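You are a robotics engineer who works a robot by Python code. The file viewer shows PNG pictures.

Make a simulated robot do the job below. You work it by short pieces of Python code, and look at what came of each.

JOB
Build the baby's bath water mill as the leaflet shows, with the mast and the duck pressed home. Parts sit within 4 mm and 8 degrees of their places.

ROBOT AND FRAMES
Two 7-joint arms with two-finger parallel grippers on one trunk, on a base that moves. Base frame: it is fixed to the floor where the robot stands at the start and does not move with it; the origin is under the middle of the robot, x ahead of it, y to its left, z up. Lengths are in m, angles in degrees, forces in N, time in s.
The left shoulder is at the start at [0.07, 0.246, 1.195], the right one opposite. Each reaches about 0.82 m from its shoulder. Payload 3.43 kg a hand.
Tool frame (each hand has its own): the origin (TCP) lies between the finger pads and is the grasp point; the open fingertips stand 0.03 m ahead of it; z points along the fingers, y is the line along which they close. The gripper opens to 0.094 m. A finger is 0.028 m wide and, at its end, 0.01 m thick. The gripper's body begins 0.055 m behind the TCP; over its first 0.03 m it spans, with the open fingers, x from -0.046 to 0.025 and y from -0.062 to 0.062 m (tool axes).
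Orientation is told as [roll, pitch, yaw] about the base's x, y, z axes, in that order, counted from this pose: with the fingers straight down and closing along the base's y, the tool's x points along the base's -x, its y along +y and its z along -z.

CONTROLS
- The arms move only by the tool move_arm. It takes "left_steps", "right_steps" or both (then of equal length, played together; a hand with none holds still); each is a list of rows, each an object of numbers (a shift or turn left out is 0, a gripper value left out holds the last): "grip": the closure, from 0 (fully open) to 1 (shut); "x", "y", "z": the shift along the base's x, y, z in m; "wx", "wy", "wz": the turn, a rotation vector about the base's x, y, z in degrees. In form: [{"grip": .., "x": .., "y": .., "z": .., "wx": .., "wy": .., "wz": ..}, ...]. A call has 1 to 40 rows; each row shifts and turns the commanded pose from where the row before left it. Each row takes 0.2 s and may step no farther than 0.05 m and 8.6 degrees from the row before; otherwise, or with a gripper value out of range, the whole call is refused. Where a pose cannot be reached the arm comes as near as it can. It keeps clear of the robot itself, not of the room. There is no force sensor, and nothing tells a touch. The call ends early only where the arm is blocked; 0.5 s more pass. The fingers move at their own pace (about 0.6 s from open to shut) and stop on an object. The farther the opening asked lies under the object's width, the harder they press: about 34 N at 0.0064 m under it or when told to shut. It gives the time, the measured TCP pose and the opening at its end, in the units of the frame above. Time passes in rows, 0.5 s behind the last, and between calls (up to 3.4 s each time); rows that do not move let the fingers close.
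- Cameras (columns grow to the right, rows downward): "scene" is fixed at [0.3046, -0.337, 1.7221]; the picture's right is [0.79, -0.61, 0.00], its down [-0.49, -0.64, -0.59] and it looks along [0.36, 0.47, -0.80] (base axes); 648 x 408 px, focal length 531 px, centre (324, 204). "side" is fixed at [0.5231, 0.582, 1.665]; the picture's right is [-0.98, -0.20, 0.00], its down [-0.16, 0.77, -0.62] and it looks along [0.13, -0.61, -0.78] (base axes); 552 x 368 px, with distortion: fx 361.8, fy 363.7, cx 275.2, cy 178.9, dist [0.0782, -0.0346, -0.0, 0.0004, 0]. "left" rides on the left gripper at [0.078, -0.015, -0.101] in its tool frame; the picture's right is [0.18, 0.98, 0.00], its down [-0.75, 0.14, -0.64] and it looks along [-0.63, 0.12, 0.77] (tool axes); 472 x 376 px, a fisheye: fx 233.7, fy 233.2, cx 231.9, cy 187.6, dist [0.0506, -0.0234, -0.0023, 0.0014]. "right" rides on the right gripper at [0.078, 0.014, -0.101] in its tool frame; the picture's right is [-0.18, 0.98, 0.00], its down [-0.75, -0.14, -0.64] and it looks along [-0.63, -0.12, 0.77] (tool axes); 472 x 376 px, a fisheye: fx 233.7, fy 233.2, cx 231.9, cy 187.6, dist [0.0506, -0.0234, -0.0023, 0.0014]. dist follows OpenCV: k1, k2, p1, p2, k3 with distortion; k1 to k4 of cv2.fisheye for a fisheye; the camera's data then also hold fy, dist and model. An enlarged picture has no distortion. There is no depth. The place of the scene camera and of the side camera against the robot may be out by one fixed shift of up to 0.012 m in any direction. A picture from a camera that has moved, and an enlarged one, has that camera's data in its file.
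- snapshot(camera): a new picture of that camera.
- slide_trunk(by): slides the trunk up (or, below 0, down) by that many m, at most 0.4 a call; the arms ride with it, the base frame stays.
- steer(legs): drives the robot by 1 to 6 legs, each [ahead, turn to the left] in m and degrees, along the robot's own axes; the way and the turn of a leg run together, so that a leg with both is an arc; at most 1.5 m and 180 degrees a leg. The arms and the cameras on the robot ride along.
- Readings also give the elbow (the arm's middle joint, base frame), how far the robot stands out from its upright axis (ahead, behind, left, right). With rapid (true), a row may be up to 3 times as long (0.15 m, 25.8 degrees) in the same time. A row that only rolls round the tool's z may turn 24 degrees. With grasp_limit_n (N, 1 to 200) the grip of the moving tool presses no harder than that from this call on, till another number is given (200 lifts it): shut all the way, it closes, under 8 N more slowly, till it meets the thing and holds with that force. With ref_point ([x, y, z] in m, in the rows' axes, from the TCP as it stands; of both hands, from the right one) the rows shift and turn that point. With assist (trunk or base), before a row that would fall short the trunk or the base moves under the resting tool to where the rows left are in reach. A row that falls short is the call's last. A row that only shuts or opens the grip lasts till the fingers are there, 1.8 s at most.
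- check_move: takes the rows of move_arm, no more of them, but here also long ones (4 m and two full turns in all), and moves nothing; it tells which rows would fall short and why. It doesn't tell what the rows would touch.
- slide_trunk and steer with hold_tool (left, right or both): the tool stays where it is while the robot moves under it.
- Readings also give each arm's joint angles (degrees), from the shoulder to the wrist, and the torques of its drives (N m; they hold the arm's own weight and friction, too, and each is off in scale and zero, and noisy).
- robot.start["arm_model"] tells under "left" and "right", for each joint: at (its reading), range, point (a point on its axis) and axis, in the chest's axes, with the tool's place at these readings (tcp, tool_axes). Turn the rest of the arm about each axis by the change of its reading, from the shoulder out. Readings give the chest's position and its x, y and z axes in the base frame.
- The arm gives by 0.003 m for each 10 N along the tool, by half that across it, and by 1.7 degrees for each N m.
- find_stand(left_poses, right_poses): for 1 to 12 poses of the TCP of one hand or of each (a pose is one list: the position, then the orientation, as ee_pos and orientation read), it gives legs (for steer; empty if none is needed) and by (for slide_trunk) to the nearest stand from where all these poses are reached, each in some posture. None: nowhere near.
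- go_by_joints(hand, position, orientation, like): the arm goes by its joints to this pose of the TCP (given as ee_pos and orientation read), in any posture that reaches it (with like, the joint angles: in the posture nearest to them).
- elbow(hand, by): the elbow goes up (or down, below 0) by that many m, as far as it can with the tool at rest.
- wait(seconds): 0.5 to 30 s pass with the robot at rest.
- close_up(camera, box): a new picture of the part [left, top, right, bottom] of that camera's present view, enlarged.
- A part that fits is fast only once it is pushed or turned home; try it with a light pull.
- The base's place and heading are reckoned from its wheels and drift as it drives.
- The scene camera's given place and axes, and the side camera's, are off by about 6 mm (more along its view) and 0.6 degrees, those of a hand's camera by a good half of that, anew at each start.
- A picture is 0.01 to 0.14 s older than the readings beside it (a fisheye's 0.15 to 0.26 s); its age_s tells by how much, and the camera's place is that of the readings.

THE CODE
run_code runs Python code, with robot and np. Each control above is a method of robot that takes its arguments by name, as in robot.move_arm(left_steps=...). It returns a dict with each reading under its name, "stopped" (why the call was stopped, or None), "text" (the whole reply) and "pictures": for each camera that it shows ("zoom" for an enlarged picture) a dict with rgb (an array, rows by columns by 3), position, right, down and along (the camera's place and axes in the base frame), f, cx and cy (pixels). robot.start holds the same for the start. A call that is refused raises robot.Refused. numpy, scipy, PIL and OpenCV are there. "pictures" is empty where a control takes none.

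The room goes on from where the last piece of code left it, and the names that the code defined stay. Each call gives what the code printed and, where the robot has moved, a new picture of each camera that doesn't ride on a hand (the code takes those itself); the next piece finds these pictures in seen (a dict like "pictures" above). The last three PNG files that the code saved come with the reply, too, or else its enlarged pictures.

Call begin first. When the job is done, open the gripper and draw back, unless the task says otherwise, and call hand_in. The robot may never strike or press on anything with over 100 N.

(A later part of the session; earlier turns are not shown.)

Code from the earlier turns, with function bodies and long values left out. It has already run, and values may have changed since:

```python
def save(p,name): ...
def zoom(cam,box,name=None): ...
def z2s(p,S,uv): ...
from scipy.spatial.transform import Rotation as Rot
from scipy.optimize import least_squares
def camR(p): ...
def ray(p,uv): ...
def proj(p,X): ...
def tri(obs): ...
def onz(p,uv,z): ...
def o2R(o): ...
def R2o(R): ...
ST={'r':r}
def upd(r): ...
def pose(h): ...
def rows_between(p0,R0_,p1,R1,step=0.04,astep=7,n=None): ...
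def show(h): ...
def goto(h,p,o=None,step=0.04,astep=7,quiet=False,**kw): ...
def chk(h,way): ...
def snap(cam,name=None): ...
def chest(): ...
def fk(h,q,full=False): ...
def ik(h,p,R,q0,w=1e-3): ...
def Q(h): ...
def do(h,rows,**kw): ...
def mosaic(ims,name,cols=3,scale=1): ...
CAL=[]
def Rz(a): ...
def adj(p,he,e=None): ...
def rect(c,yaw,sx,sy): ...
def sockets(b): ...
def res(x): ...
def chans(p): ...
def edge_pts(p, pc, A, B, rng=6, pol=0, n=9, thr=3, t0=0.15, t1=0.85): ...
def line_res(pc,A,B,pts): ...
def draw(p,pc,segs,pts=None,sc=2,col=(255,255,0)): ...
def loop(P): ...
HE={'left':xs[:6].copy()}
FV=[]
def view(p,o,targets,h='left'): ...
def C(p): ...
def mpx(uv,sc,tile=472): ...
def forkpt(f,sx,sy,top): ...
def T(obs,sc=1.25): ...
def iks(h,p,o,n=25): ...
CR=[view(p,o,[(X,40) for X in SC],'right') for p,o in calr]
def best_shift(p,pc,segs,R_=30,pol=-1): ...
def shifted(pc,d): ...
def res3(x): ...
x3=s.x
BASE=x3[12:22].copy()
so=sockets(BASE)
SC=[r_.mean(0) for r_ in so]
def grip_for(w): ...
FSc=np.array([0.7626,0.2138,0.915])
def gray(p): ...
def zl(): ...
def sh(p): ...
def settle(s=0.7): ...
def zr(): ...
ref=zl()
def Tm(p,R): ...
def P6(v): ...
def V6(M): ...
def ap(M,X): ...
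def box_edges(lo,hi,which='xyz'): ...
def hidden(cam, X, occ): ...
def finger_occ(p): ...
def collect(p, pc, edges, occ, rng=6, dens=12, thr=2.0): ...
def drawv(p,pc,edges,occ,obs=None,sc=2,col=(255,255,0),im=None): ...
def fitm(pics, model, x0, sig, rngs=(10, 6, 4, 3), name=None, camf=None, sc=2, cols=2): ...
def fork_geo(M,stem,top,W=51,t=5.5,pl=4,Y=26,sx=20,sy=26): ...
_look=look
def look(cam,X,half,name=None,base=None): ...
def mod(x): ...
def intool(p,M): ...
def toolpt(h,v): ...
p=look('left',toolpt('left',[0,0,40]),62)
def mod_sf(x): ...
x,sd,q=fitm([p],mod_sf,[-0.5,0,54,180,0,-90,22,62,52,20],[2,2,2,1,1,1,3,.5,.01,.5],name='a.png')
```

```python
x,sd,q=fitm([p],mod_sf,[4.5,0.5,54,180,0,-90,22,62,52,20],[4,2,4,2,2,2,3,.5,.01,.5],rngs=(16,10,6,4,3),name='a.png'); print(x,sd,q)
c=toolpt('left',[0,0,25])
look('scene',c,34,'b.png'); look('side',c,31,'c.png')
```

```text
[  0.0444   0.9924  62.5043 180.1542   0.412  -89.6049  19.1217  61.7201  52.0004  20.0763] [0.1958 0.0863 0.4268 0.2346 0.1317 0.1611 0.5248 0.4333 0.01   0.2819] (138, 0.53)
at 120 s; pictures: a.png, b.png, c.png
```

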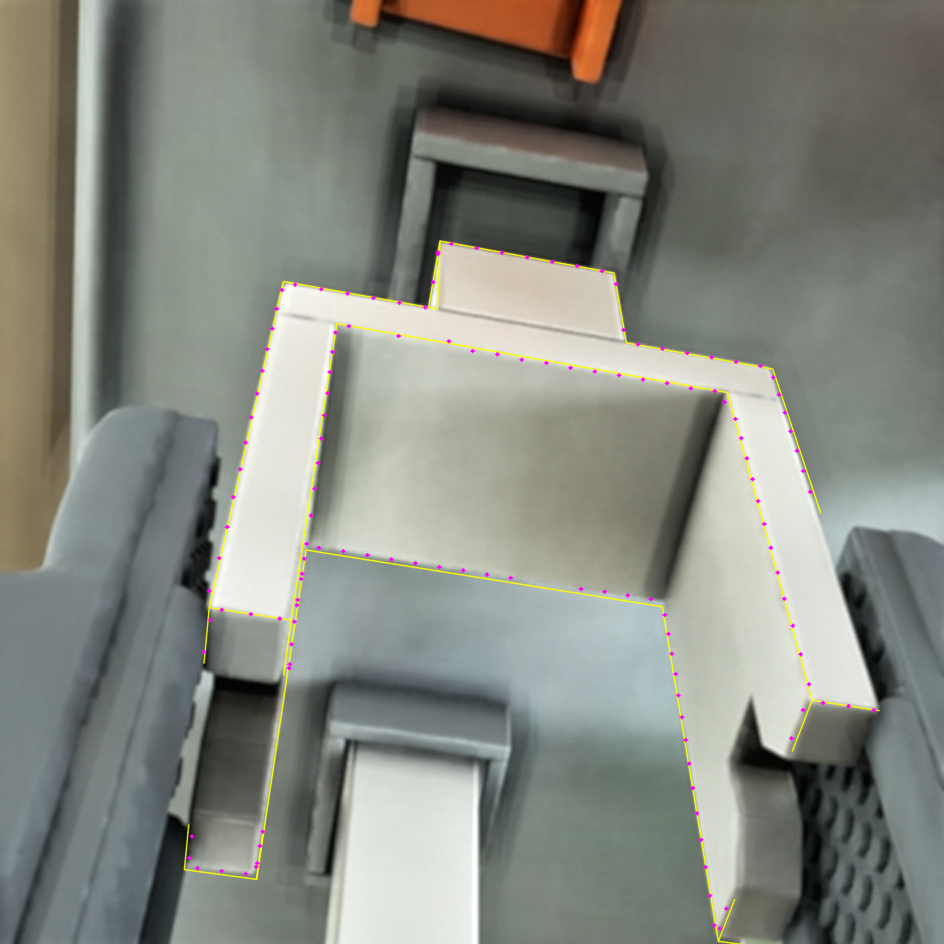

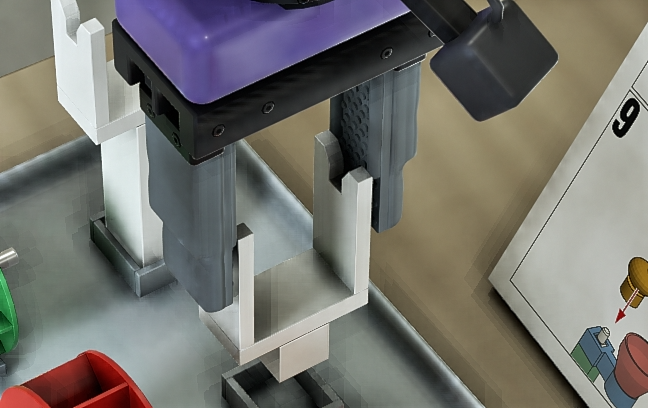

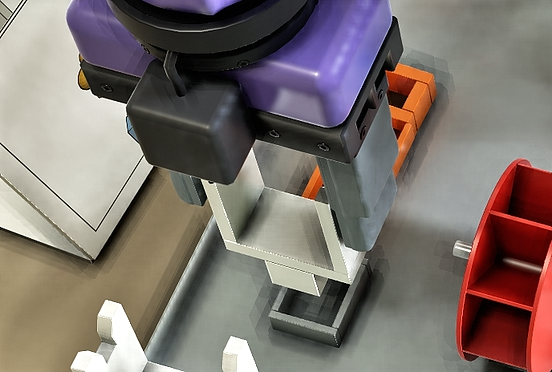

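```python
do('right',[{'grip':grip_for(0.02)}]); settle(); show('right')
a=look('right',toolpt('right',[0,0,-5]),62)
do('right',[{'grip':1.0}]); settle(); show('right')
b=look('right',toolpt('right',[0,0,-5]),62)
c=look('side',toolpt('right',[0,0,-5]),31)
do('right',[{'grip':0.0}]); settle(); show('left')
def ticks(p):
    M=Tm(*p['tcp']); w=p['w']*500; return [(ap(M,(14,s*w,z)),ap(M,(14,s*(w+3),z))) for s in(-1,1) for z in(30,20,10,0,-10,-20)]+[(ap(M,(14,s*w,30)),ap(M,(14,s*w,-30))) for s in(-1,1)]
mosaic([draw(a,C(a),ticks(a)),draw(b,C(b),ticks(b))],'a.png',cols=2); save(c,'b.png')
p=look('left',toolpt('left',[0,0,10]),75); mosaic([draw(p,C(p),ticks(p))],'c.png',cols=1)
```

```text
right t 121.9 pos [0.554, -0.2157, 0.9285] ori [0.1, -30.1, -5.1] w 0.0199 q [119.9, 18.8, 46.5, 133.4, 36.9, 69.3, -76.7] tau [11.17, 0.88, 6.11, -1.22, -0.35, 0.13, -0.06] stopped None
right t 123.2 pos [0.5533, -0.2162, 0.9299] ori [0.1, -30.1, -5.1] w 0.0 q [120.0, 18.9, 46.5, 133.4, 37.1, 69.3, -76.8] tau [10.93, 0.6, 6.0, -1.3, -0.36, 0.13, -0.05] stopped None
left t 124.9 pos [0.7636, 0.214, 0.9797] ori [0.1, 0.2, 84.4] w 0.0555 q [136.0, 19.5, -4.3, 86.2, 0.8, -56.6, 99.3] tau [13.2, -4.12, 1.76, -5.57, 0.01, 0.22, 0.12] stopped None
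at 125 s; pictures: scene, side, a.png, b.png, c.png
```

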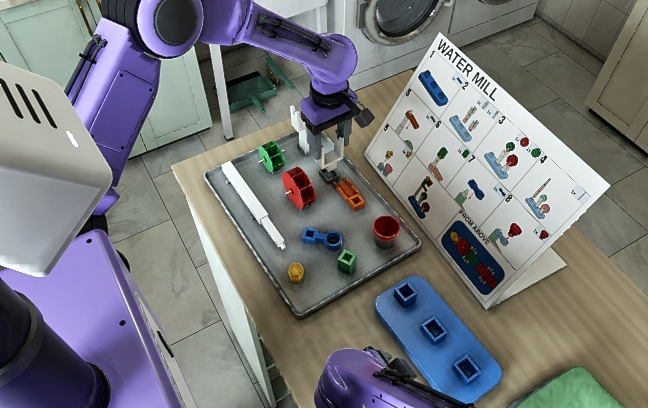

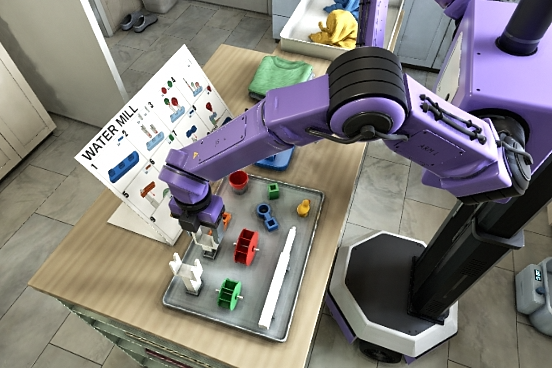

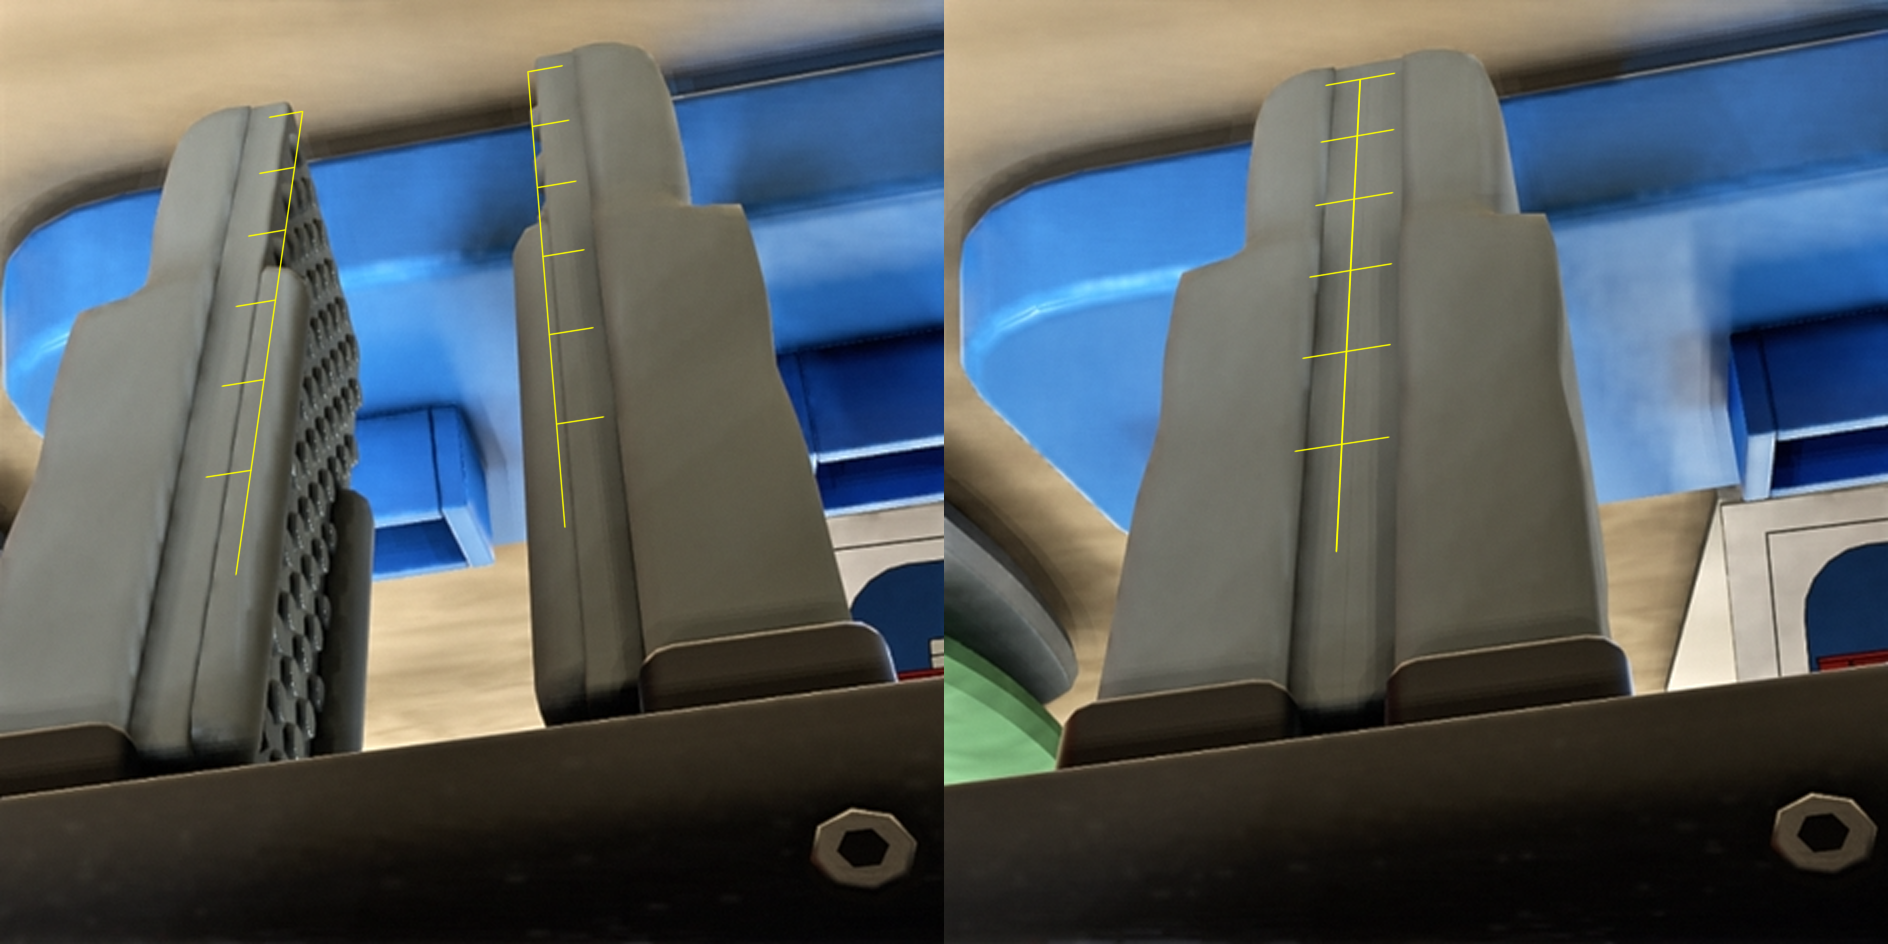

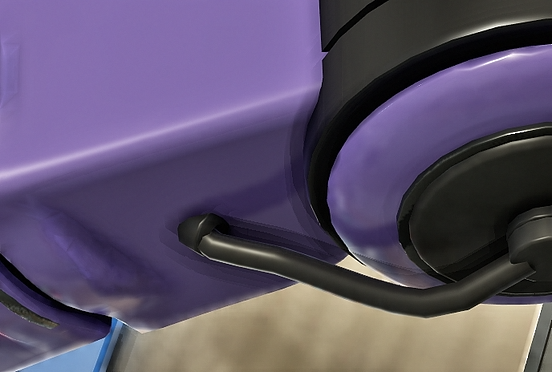

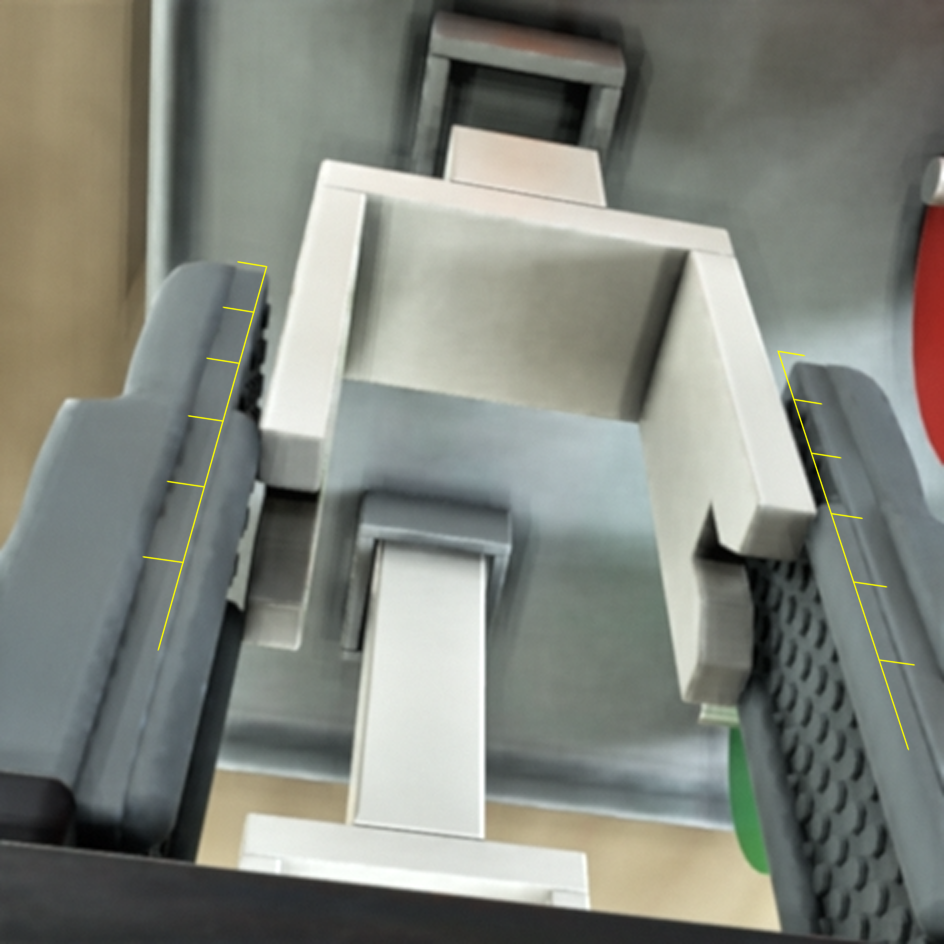

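```python
p=look('left',toolpt('left',[0,0,40]),62)
x,sd,q=fitm([p],mod_sf,x,[4,2,4,2,2,2,3,.5,.01,.5]); print(x,q)
goto('left',[0.7624,0.2136,0.9565],[0,0,84.4],step=0.01); settle(); show('left')
a=look('left',toolpt('left',[10,0,75]),35); b=look('scene',toolpt('left',[0,0,70]),34)
mosaic([a,b],'a.png',cols=2,scale=1.4)
```

```text
[ -0.2388   0.9846  63.4278 179.8131   0.6222 -89.5789  18.7046  61.5385  52.0013  20.1282] (141, 0.62)
left t 126.0 pos [0.7623, 0.2141, 0.9557] ori [0.1, 0.2, 84.4] w 0.0555 q [133.0, 19.6, -4.1, 85.8, 0.2, -53.5, 98.1] tau [13.5, -4.28, 1.93, -5.43, -0.03, 0.32, 0.12] stopped None
left t 126.7 pos [0.7621, 0.2139, 0.9559] ori [0.1, 0.2, 84.4] w 0.0555 q [133.0, 19.5, -4.1, 85.9, 0.2, -53.4, 98.1] tau [13.8, -3.69, 1.73, -5.44, 0.04, 0.27, 0.1] stopped None
at 127 s; pictures: scene, side, a.png
```

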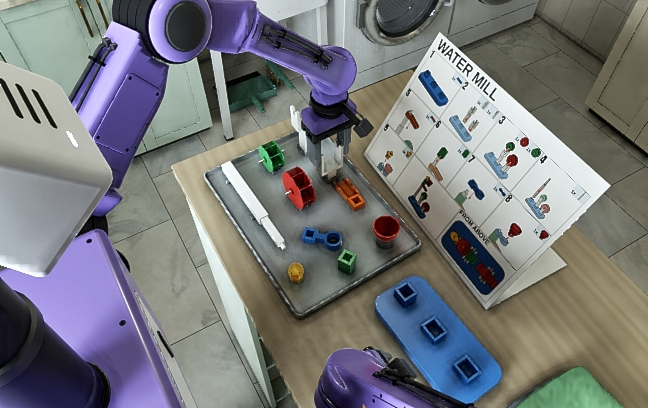

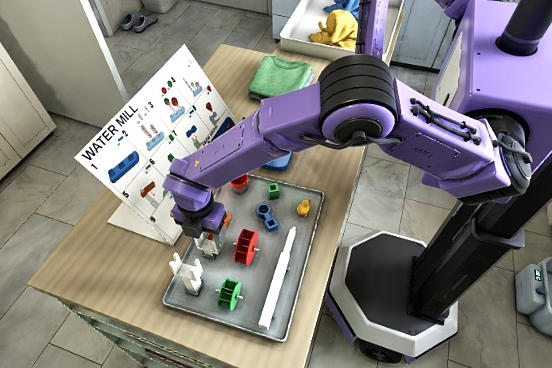

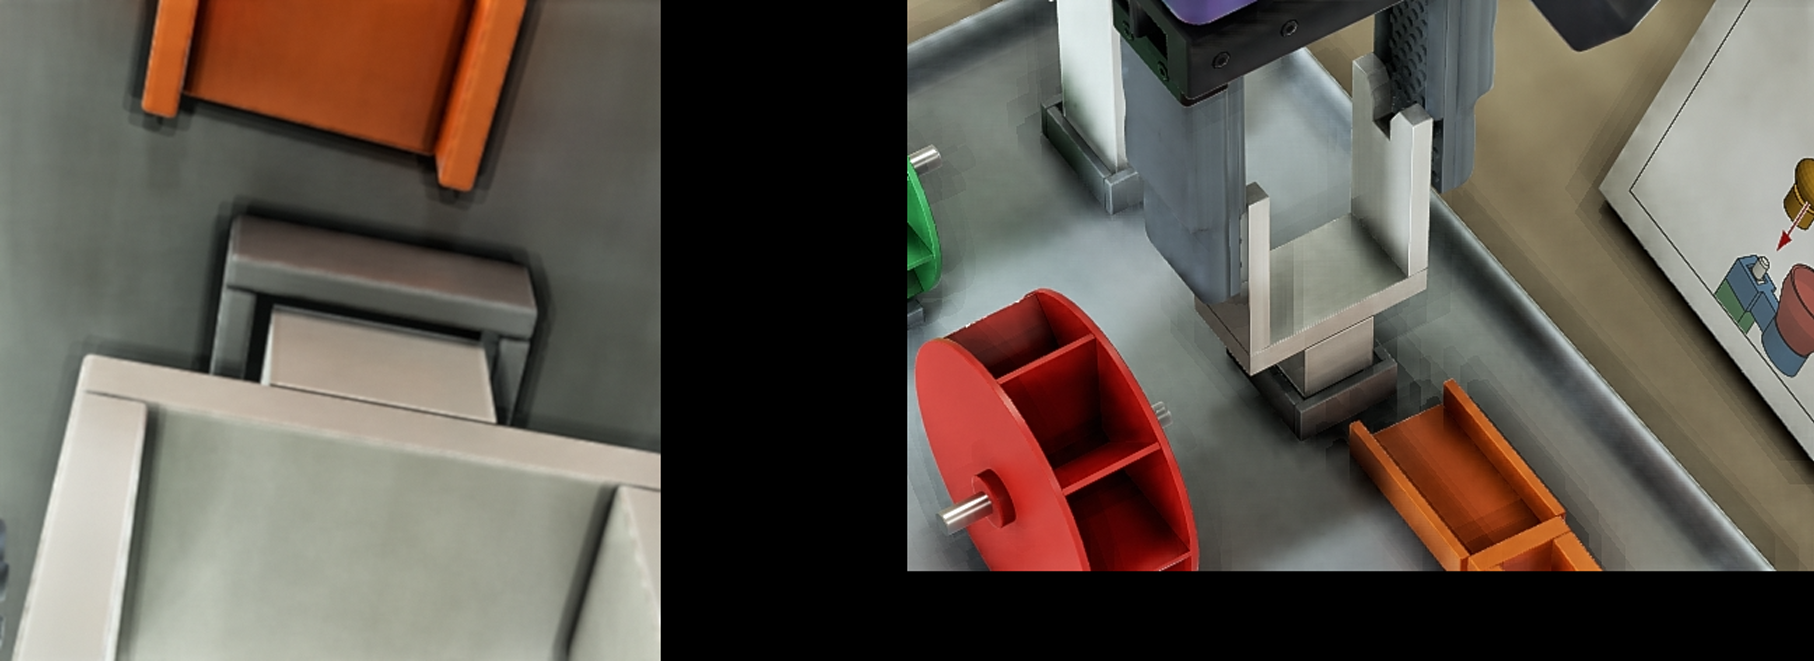

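```python
do('left',[{'z':-0.0036}]*3); settle(); show('left')
do('left',[{'grip':grip_for(0.068)}]); settle()
do('left',[{'z':0.0055}]); settle(); show('left')
p=look('left',toolpt('left',[0,0,45]),62)
def mod_sf_rest(x):
    e,o=mod_sf(x); return e,o+[(o[0][0],(-15,-18,-25),(15,18,-9))]
x,sd,q=fitm([p],mod_sf_rest,[0,0.5,69,180,0,-90,19,62,52,20],[4,2,4,2,2,2,0,0,0,0],rngs=(16,10,6,4,3),name='a.png',sc=1.3); print(x,sd,q)
```

```text
left t 128.3 pos [0.7604, 0.2131, 0.9471] ori [0.0, 0.2, 84.4] w 0.0555 q [131.9, 19.6, -4.0, 85.8, 0.0, -52.1, 97.6] tau [13.0, -3.41, 1.42, -5.18, -0.05, 0.2, 0.13] stopped None
left t 131.2 pos [0.7618, 0.2123, 0.9515] ori [-0.3, -0.2, 84.5] w 0.0679 q [132.7, 20.1, -3.4, 86.3, -1.9, -52.5, 99.2] tau [13.78, -3.54, 1.54, -5.48, 0.04, 0.25, 0.1] stopped None
[ -0.953    1.8292  68.6839 179.4224  -0.1324 -89.8571  19.      62.      52.      20.    ] [0.1206 0.099  0.23   0.1214 0.1388 0.1639 0.     0.     0.     0.    ] (133, 0.54)
at 131 s; pictures: scene, side, a.png
```

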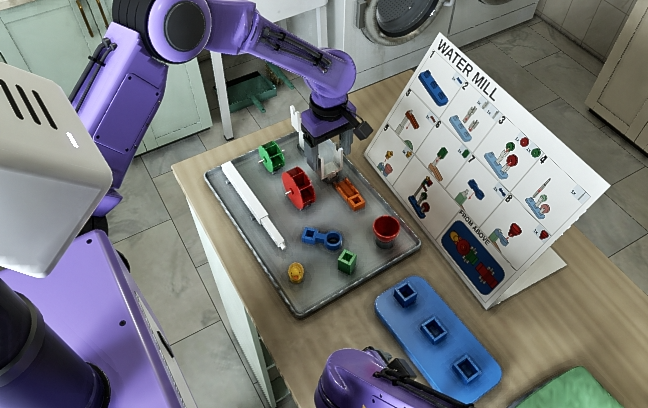

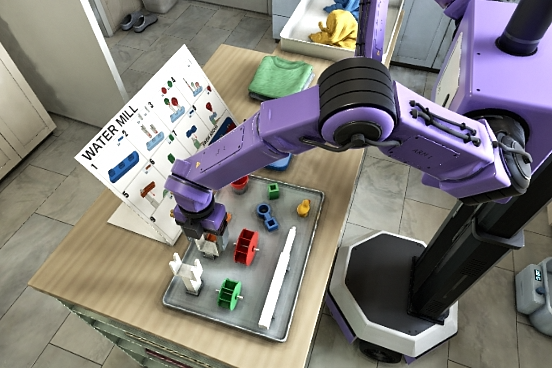

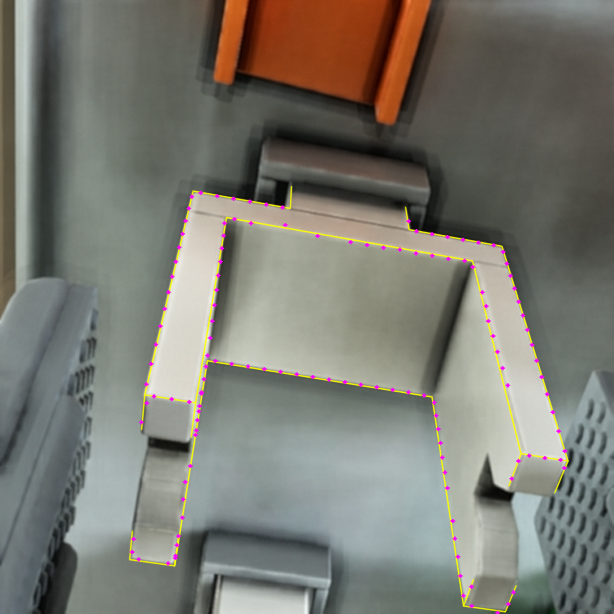

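```python
do('left',[{'z':0.001,'x':-0.0007,'y':0.0007}]); settle()
do('left',[{'grip':1.0}],grasp_limit_n=28); settle(); show('left')
def meas_fork(x0,name=None,rest=False):
    global p
    p=look('left',toolpt('left',[0,0,45]),62)
    return fitm([p],mod_sf_rest if rest else mod_sf,x0,[4,2,4,2,2,2,0 if rest else 2,0,0,0],rngs=(16,10,6,4,3),name=name,sc=1.3)
x,sd,q=meas_fork(x,rest=True); print(x,q)
do('left',[{'z':0.005}]*3+[{'z':0.015}]*2); settle(); show('left')
x,sd,q=meas_fork(x); print(x,q)
settle(5); x,sd,q=meas_fork(x,'a.png'); print(x,q)
```

```text
left t 134.0 pos [0.7611, 0.2135, 0.9526] ori [-0.3, -0.2, 84.5] w 0.0513 q [133.0, 20.2, -3.5, 86.3, -1.9, -52.6, 99.1] tau [13.71, -3.88, 1.82, -5.12, -0.02, 0.27, 0.12] stopped None
[  1.0092   0.107   69.9211 179.4553   0.5327 -89.5419  19.      62.      52.      20.    ] (113, 0.55)
left t 136.2 pos [0.7606, 0.2139, 0.996] ori [-0.2, -0.2, 84.3] w 0.0513 q [138.6, 19.4, -4.4, 87.1, 0.4, -58.2, 100.4] tau [13.09, -3.48, 2.04, -5.81, -0.01, 0.21, 0.17] stopped None
[  3.0418  -0.3626  70.0515 179.5278  -0.0276 -90.0234  18.8248  62.      52.      20.    ] (130, 0.51)
[  2.9553  -0.4678  70.0489 179.5214  -0.0098 -90.016   18.8455  62.      52.      20.    ] (131, 0.49)
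at 141 s; pictures: scene, side, a.png
```

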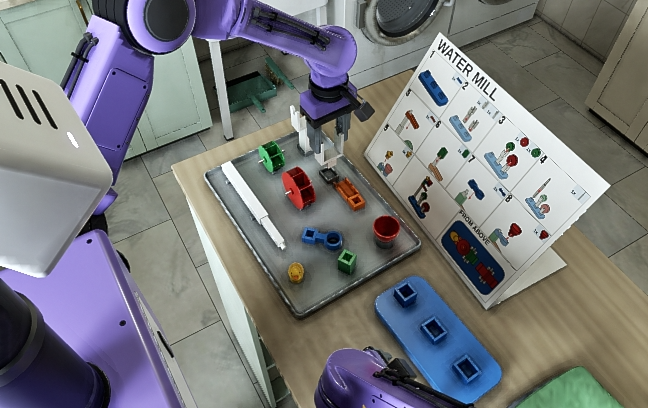

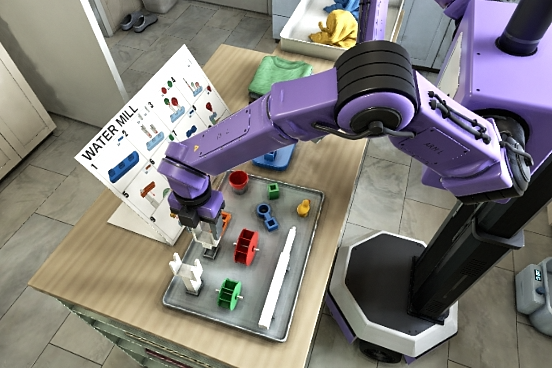

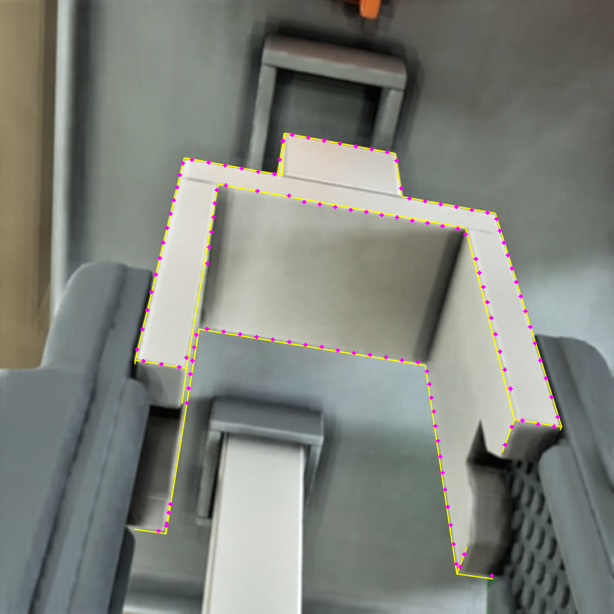

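```python
INH=x[:6].copy(); YAW=BASE[3]
def tcp_for(Mw,inh): 
    M=Mw@np.linalg.inv(P6(inh)); return M[:3,3],M[:3,:3]
def up(z): return np.array([0,0,z])
Mt=Tm(SC[2]+up(0.019+0.004),Rz(YAW)); pT,RT=tcp_for(Mt,INH); print(pT,R2o(RT))
goto('left',[0.75,0.2,1.06]); goto('left',pT+up(0.07),RT); assert not ST['bad']
goto('left',pT+up(0.02),RT,step=0.02); goto('left',pT,RT,step=0.01); settle()
a=look('left',SC[2]+up(0.01),36); b=look('right',SC[2]+up(0.004),36)
e,o=fork_geo(Tm(*pose('left'))@P6(INH),19,62,52,6,8)
mosaic([drawv(q_,C(q_),e+loop(so[2]),o) for q_ in(a,b)],'a.png',cols=2)
```

```text
[ 0.6681 -0.2525  0.9892] [-0.0097 -0.4786 84.8019]
left t 142.3 pos [0.753, 0.2002, 1.0607] ori [-0.2, -0.1, 84.3] w 0.0513 q [147.3, 16.7, -5.0, 89.5, 4.4, -66.1, 103.6] tau [12.75, -3.43, 1.5, -5.97, 0.04, 0.14, 0.07] stopped None
left t 145.2 pos [0.6644, -0.2534, 1.0618] ori [0.2, 0.0, 84.9] w 0.0513 q [131.7, -17.5, 40.6, 66.9, 1.2, -79.2, 163.0] tau [13.45, 8.5, 2.75, -6.02, -0.03, 0.35, 0.07] stopped None
left t 146.5 pos [0.6679, -0.2524, 1.0082] ori [-0.2, -1.0, 85.0] w 0.0513 q [125.8, -18.9, 38.9, 66.5, -4.4, -73.9, 162.6] tau [13.29, 7.1, 2.72, -6.13, 0.05, 0.18, 0.1] stopped None
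left t 147.5 pos [0.6685, -0.2516, 0.99] ori [0.1, -0.5, 84.4] w 0.0513 q [123.9, -19.3, 37.8, 66.7, -5.3, -71.2, 161.1] tau [13.56, 6.99, 3.09, -5.73, -0.01, 0.3, 0.12] stopped None
at 148 s; pictures: scene, side, a.png
```

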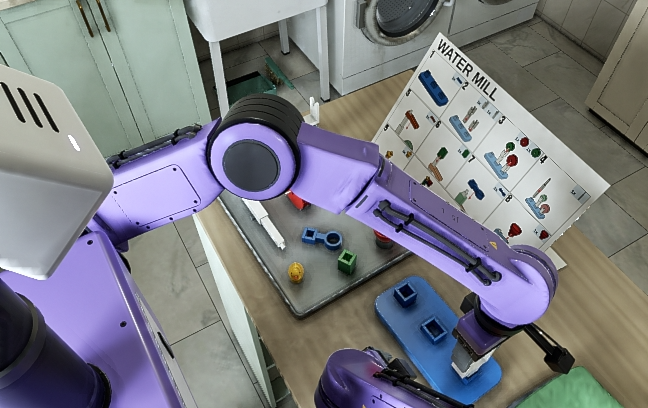

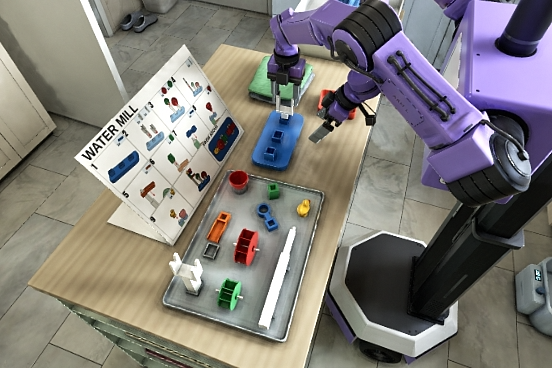

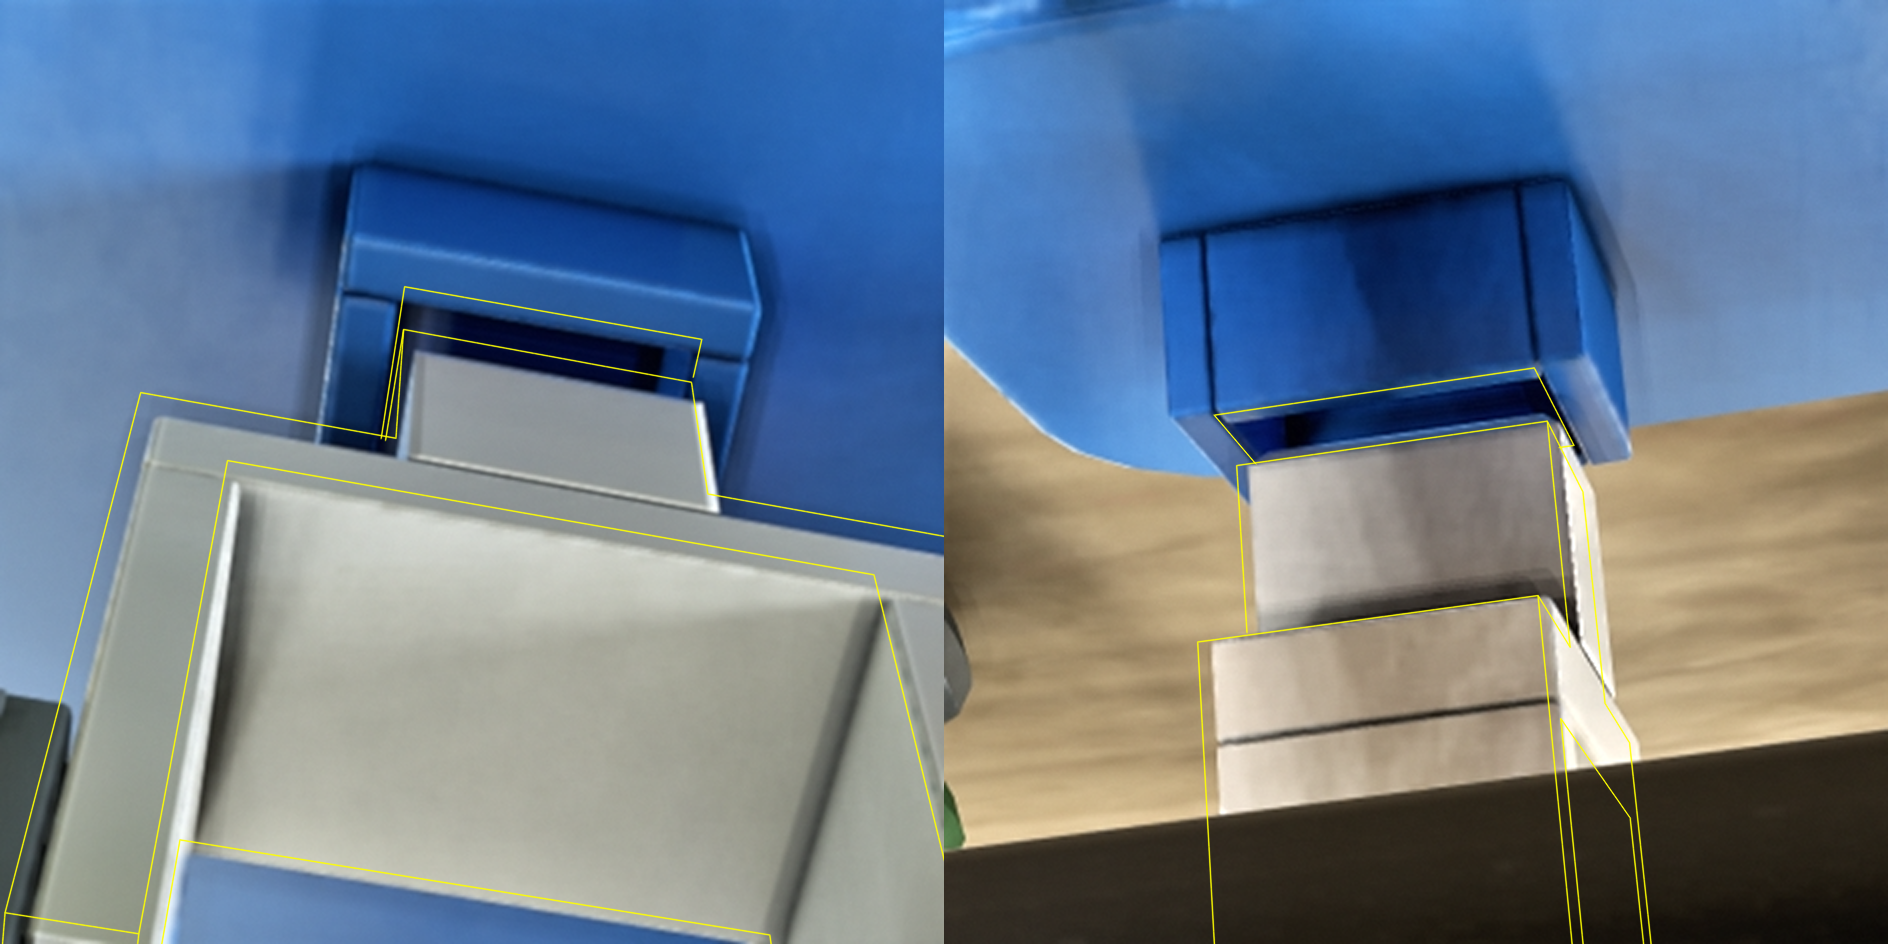

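```python
for q_ in [a,p,ref]+[c['z'][1] for c in CAL]+[b]+[c[0] for c in CR]:
    M=np.linalg.inv(Tm(*q_['tcp']))@Tm(q_['position'],camR(q_)); print(q_['cam'],V6(M))
r=robot.snapshot(camera='left'); print(r['text'],[k for k in r])
```

```text
left [  77.7225  -13.9618 -100.4066  -39.9132   -0.0809   79.4272]
left [  78.7583  -15.2811 -100.3228  -39.9247    0.0335   79.3671]
left [  76.5759  -14.0286 -100.4127  -39.8595    0.0161   79.4278]
left [ 76.6847 -14.4162 -99.7253 -39.9204  -0.0258  79.3897]
left [  78.6616  -14.3603 -100.6921  -40.0633    0.0575   79.3915]
left [  79.8104  -13.2434 -101.4668  -39.9352   -0.1684   79.4953]
left [  77.5005  -15.7155 -100.4458  -39.8914    0.0536   79.4105]
left [  77.2225  -16.0722 -100.7743  -39.9023   -0.0374   79.4135]
left [  77.8276  -14.0563 -100.4536  -39.9795   -0.0144   79.4251]
left [  78.2186  -14.1355 -101.1789  -39.8301   -0.0997   79.4798]
right [  77.1021   14.7919 -100.8133  -39.9333    0.0144  100.6873]
right [ 78.7562  13.2619 -99.9493 -40.0596  -0.0126 100.7699]
right [  77.8501   12.9655 -100.0076  -39.8796   -0.0022  100.5677]
right [  77.6401   14.1193 -100.846   -39.9748    0.0721  100.6514]
right [  78.8203   12.3522 -100.2511  -39.8537   -0.0465  100.5608]
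right [  77.14     13.429  -100.2236  -39.9913   -0.0574  100.7163]
right [  78.7527   12.6545 -100.0279  -40.0839    0.0632  100.6502]
taken ['stopped', 'text', 'taken', 'pictures']
at 148 s; pictures: none, as the robot has not moved
```

```python
MNT={'left':P6([78,-14.6,-100.6,-39.92,-0.02,79.42]),'right':P6([78,13.6,-100.5,-39.95,0,100.63])}
def fuse(p):
    if 'fused' in p or p.get('cam') not in MNT: return p
    R=camR(p); U,_,Vt=np.linalg.svd(R); A=Tm(p['position'],U@Vt); B=Tm(*p['tcp'])@MNT[p['cam']]
    Rm=Rot.from_matrix([A[:3,:3],B[:3,:3]]).mean().as_matrix(); Mc=Tm((A[:3,3]+B[:3,3])/2,Rm); Mt_=Mc@np.linalg.inv(MNT[p['cam']])
    p['position']=Mc[:3,3]; p['right'],p['down'],p['along']=Mc[:3,:3].T; p['tcp']=(Mt_[:3,3],Mt_[:3,:3]); p['fused']=1; return p
def look(cam,X,half,name=None,base=None):
    p=_look(cam,X,half,name,base)
    if cam in('left','right'): p['w']=ST['r'][cam+'_width']; fuse(p)
    return p
for c in CAL:
    for z in c['z']: fuse(z)
for c in CR:
    for z in c: fuse(z)
for v in FV:
    for z in v: fuse(z)
s=least_squares(res3,x3,loss='soft_l1',f_scale=1.5); x3=s.x
print(x3[:6],x3[6:12],x3[12:22]); print(np.std(x3[22:].reshape(-1,6),0))
HE['left']=x3[:6].copy(); HE['right']=x3[6:12].copy(); BASE=x3[12:22].copy(); so=sockets(BASE); SC=[r_.mean(0) for r_ in so]; YAW=BASE[3]
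fuse(p); x,sd,q=fitm([p],mod_sf,x,[4,2,4,2,2,2,2,0,0,0],rngs=(16,10,6,4,3)); print('inhand',x,q); INH=x[:6].copy()
def sock_geo(i,h=None,wall=4.0):
    M=Tm(SC[i],Rz(YAW)); sx,sy=(BASE[7],BASE[7]) if i==0 else (BASE[8],BASE[9]); a,b=sx/2,sy/2; A,B=a+wall,b+wall; h=h or (26 if i==0 else 16)
    E=loop(np.array([[-a,-b,0],[-a,b,0],[a,b,0],[a,-b,0]]))+loop(np.array([[-A,-B,0],[-A,B,0],[A,B,0],[A,-B,0]]))+box_edges((-A,-B,-h+2),(A,B,0),'z')
    occ=[(M,(-A,-B,-h),(-a,B,0)),(M,(a,-B,-h),(A,B,0)),(M,(-A,-B,-h),(A,-b,0)),(M,(-A,b,-h),(A,B,0))]
    return [(ap(M,u),ap(M,v)) for u,v in E],occ
a=look('left',SC[2]+up(0.01),42); b=look('right',SC[2]+up(0.004),36)
def dM(e,c): 
    R=Rot.from_rotvec(e[3:6],degrees=True).as_matrix(); return Tm(c-R@c+np.array(e[:3])/1000,R)
def relfit(a,b,part,fixed,inh,name='a.png',sinh=(.3,.3,.3,.2,.2,.2),rngs=(14,9,6,4,3),extra=(),sextra=(),h='left'):
    # x: in hand pose, error of the holding hand's pose, error of the watching hand's pose, extras
    pics=[a]+([b] if b is not None else [])
    def Mp(x): return dM(x[6:12],a['tcp'][0])@Tm(*a['tcp'])@P6(x[:6])
    def model(x):
        e,o=part(Mp(x),*x[18:]); e2,o2=fixed(); 
        M=dM(x[6:12],a['tcp'][0])@Tm(*a['tcp']); w=a['w']*500
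        return e+e2,o+o2+[(M,(-14,w+.5,-55),(14,w+12,30)),(M,(-14,-w-12,-55),(14,-w-.5,30))]
    def camf(x,i): return adj(pics[i],HE[pics[i]['cam']],x[6+6*i:12+6*i])
    x,sd,q=fitm(pics,model,np.r_[inh,np.zeros(12),extra],np.r_[sinh,[.7]*3,[.1]*3,[.7]*3,[.1]*3,sextra],rngs=rngs,name=name,camf=camf)
    return Mp(x),x,sd,q
Mp,x,sd,q=relfit(a,b,lambda M,st:fork_geo(M,st,62,52,6,8),lambda:sock_geo(2),INH,extra=[19],sextra=[1])
print(x,q); print('rel',V6(np.linalg.inv(Tm(SC[2],Rz(YAW)))@Mp@P6([0,0,-x[18],0,0,0])))
```

```text
[-2.0089 -3.0214 -2.0362 -0.0319 -0.3411  0.121 ] [ 2.6437  2.2254 -4.067   0.5664 -0.1406  0.09  ] [ 676.1783 -174.7603  896.259    -5.1451   77.2892   80.3755    9.9334   20.5716   20.9114   26.9789]
[0.2986 0.4461 0.2566 0.0155 0.0097 0.0141]
inhand [  1.674    0.064   70.0309 179.4747   0.5055 -89.6461  18.7162  62.      52.      20.    ] (129, 0.6)
[  1.8148   0.1913  69.9254 179.6735   0.4177 -89.7293   0.0755  -0.9845  -0.2115  -0.0342   0.0099  -0.0041  -0.8279   0.0217  -0.459    0.0114   0.0037
  -0.0157  20.0317] (285, 0.53)
rel [-0.8192  1.0534  3.061   0.1404 -0.3395 -0.7362]
at 148 s; pictures: a.png
```

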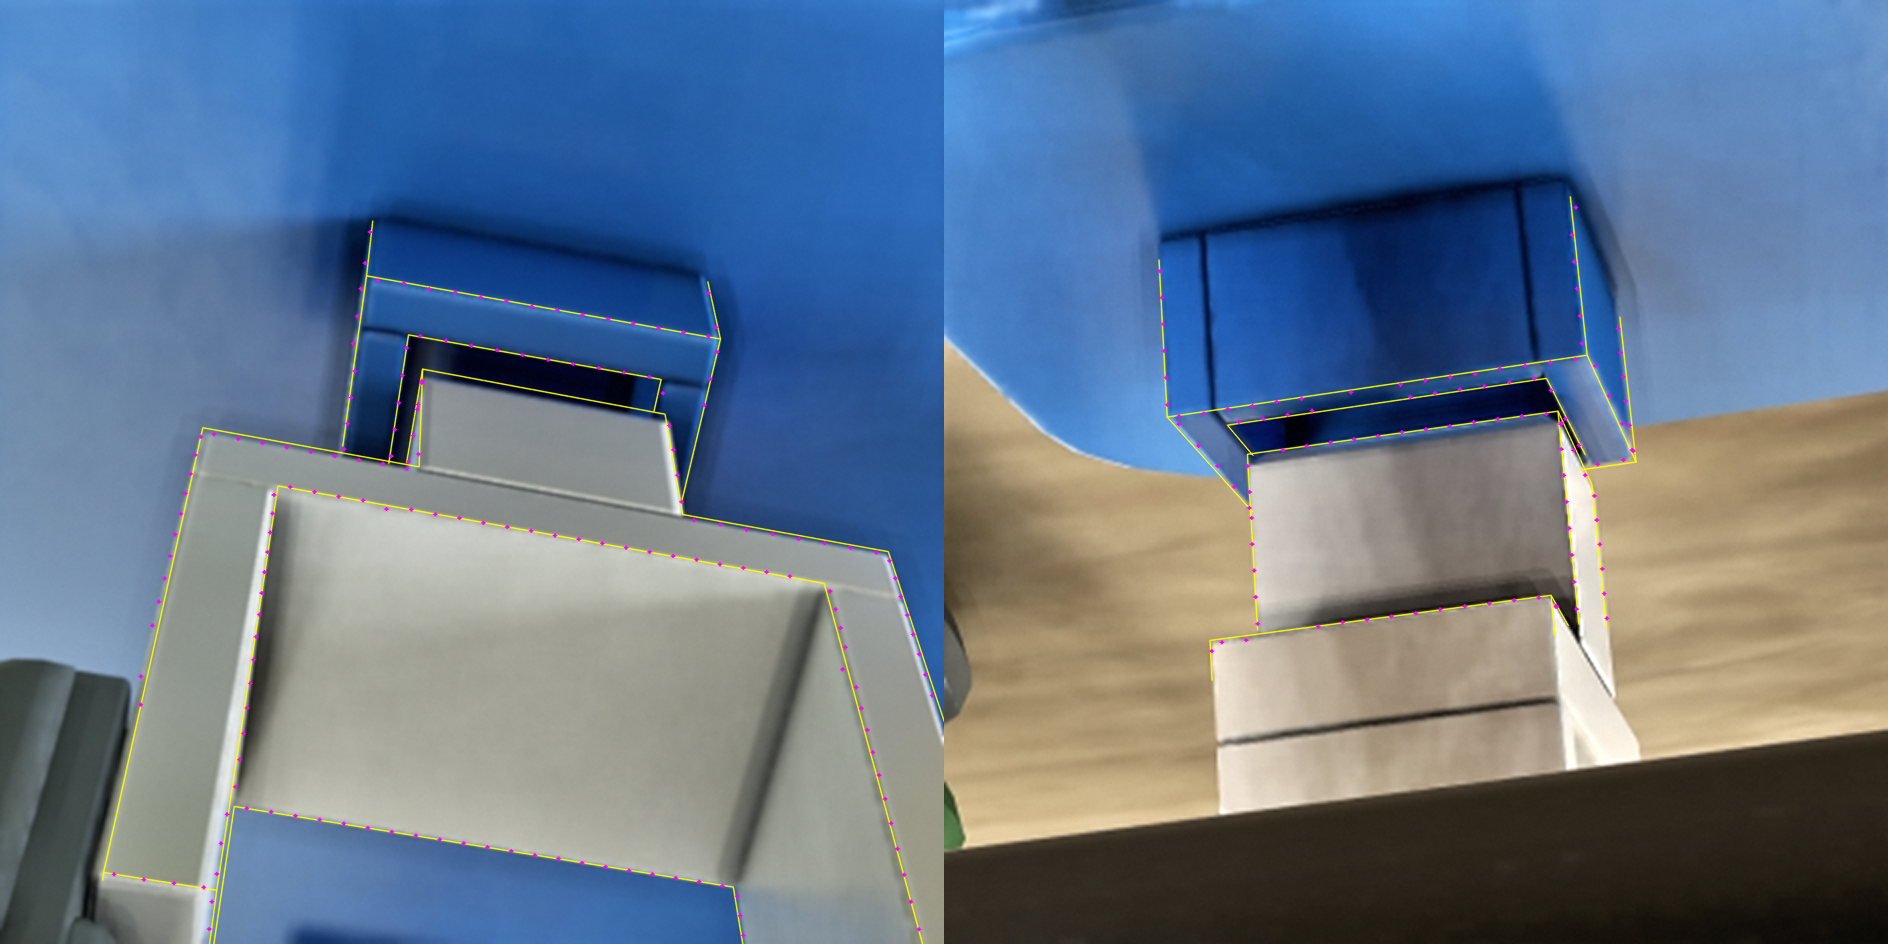

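```python
def corr_rows(Mp,Mt,tcp,n=1,rot=True):
    Dm=Mt@np.linalg.inv(Mp) if rot else Tm(Mt[:3,3]-Mp[:3,3],np.eye(3)); T0=Tm(*tcp); T1=Dm@T0
    return rows_between(T0[:3,3],T0[:3,:3],T1[:3,3],T1[:3,:3],n=n)
def meas_sf(name='a.png'):
    global a,b
    settle(); a=look('left',SC[2]+up(0.01),42); b=look('right',SC[2]+up(0.004),36)
    Mp,x,sd,q=relfit(a,b,lambda M:fork_geo(M,20,62,52,6,8),lambda:sock_geo(2),INH,name=name)
    Mb=Mp@P6([0,0,-20,0,0,0]); rel=V6(np.linalg.inv(Tm(SC[2],Rz(YAW)))@Mb); print('rel',rel,q,'inh',x[:6],'tau',ST['r']['left_joint torques']); return Mb,rel
INH=x[:6].copy(); Mb=Mp@P6([0,0,-20,0,0,0])
do('left',corr_rows(Mb,Tm(SC[2]+up(0.0015),Rz(YAW)),a['tcp'])); Mb,rel=meas_sf()
```

```text
rel [-0.2428 -0.0245  1.9022 -0.1582 -0.0063  0.4009] (287, 0.51) inh [  1.8469   0.2381  69.8088 179.7254   0.364  -89.8228] tau [13.41, 7.12, 2.74, -5.68, 0.04, 0.29, 0.13]
at 150 s; pictures: scene, side, a.png
```

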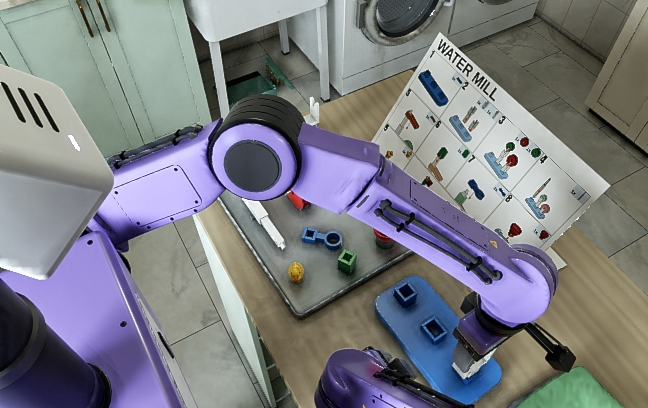

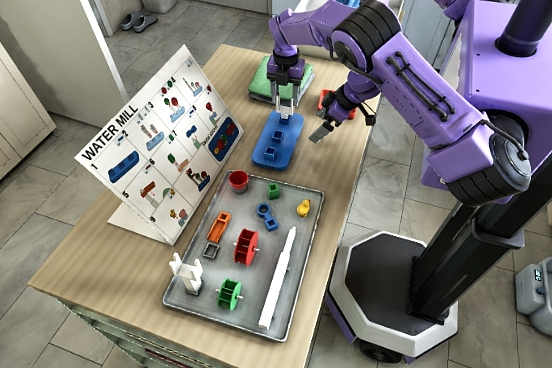

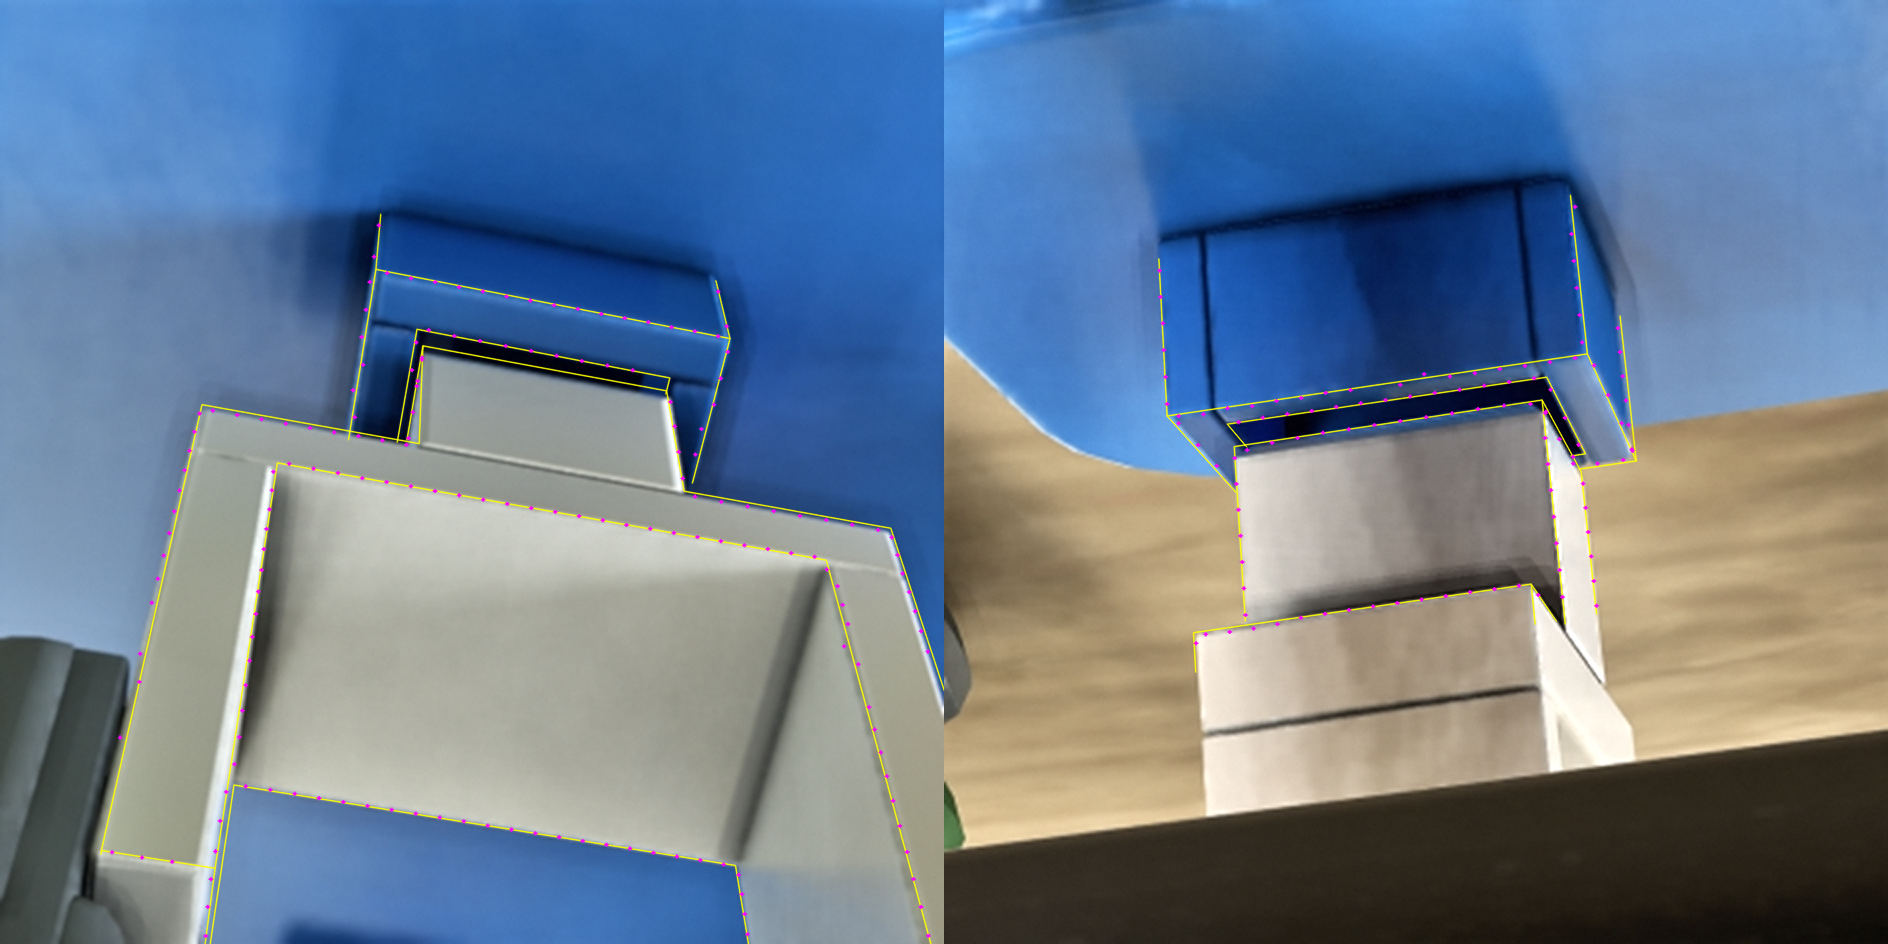

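```python
do('left',[{'z':-0.0015}]*3); Mb,rel=meas_sf()
```

```text
rel [ 0.4335  0.0256 -2.4658 -0.1669  0.0586  0.3655] (269, 0.56) inh [  1.8708   0.2037  69.6981 179.731    0.3818 -89.849 ] tau [13.33, 6.74, 2.79, -6.02, -0.05, 0.25, 0.09]
at 151 s; pictures: scene, side, a.png
```

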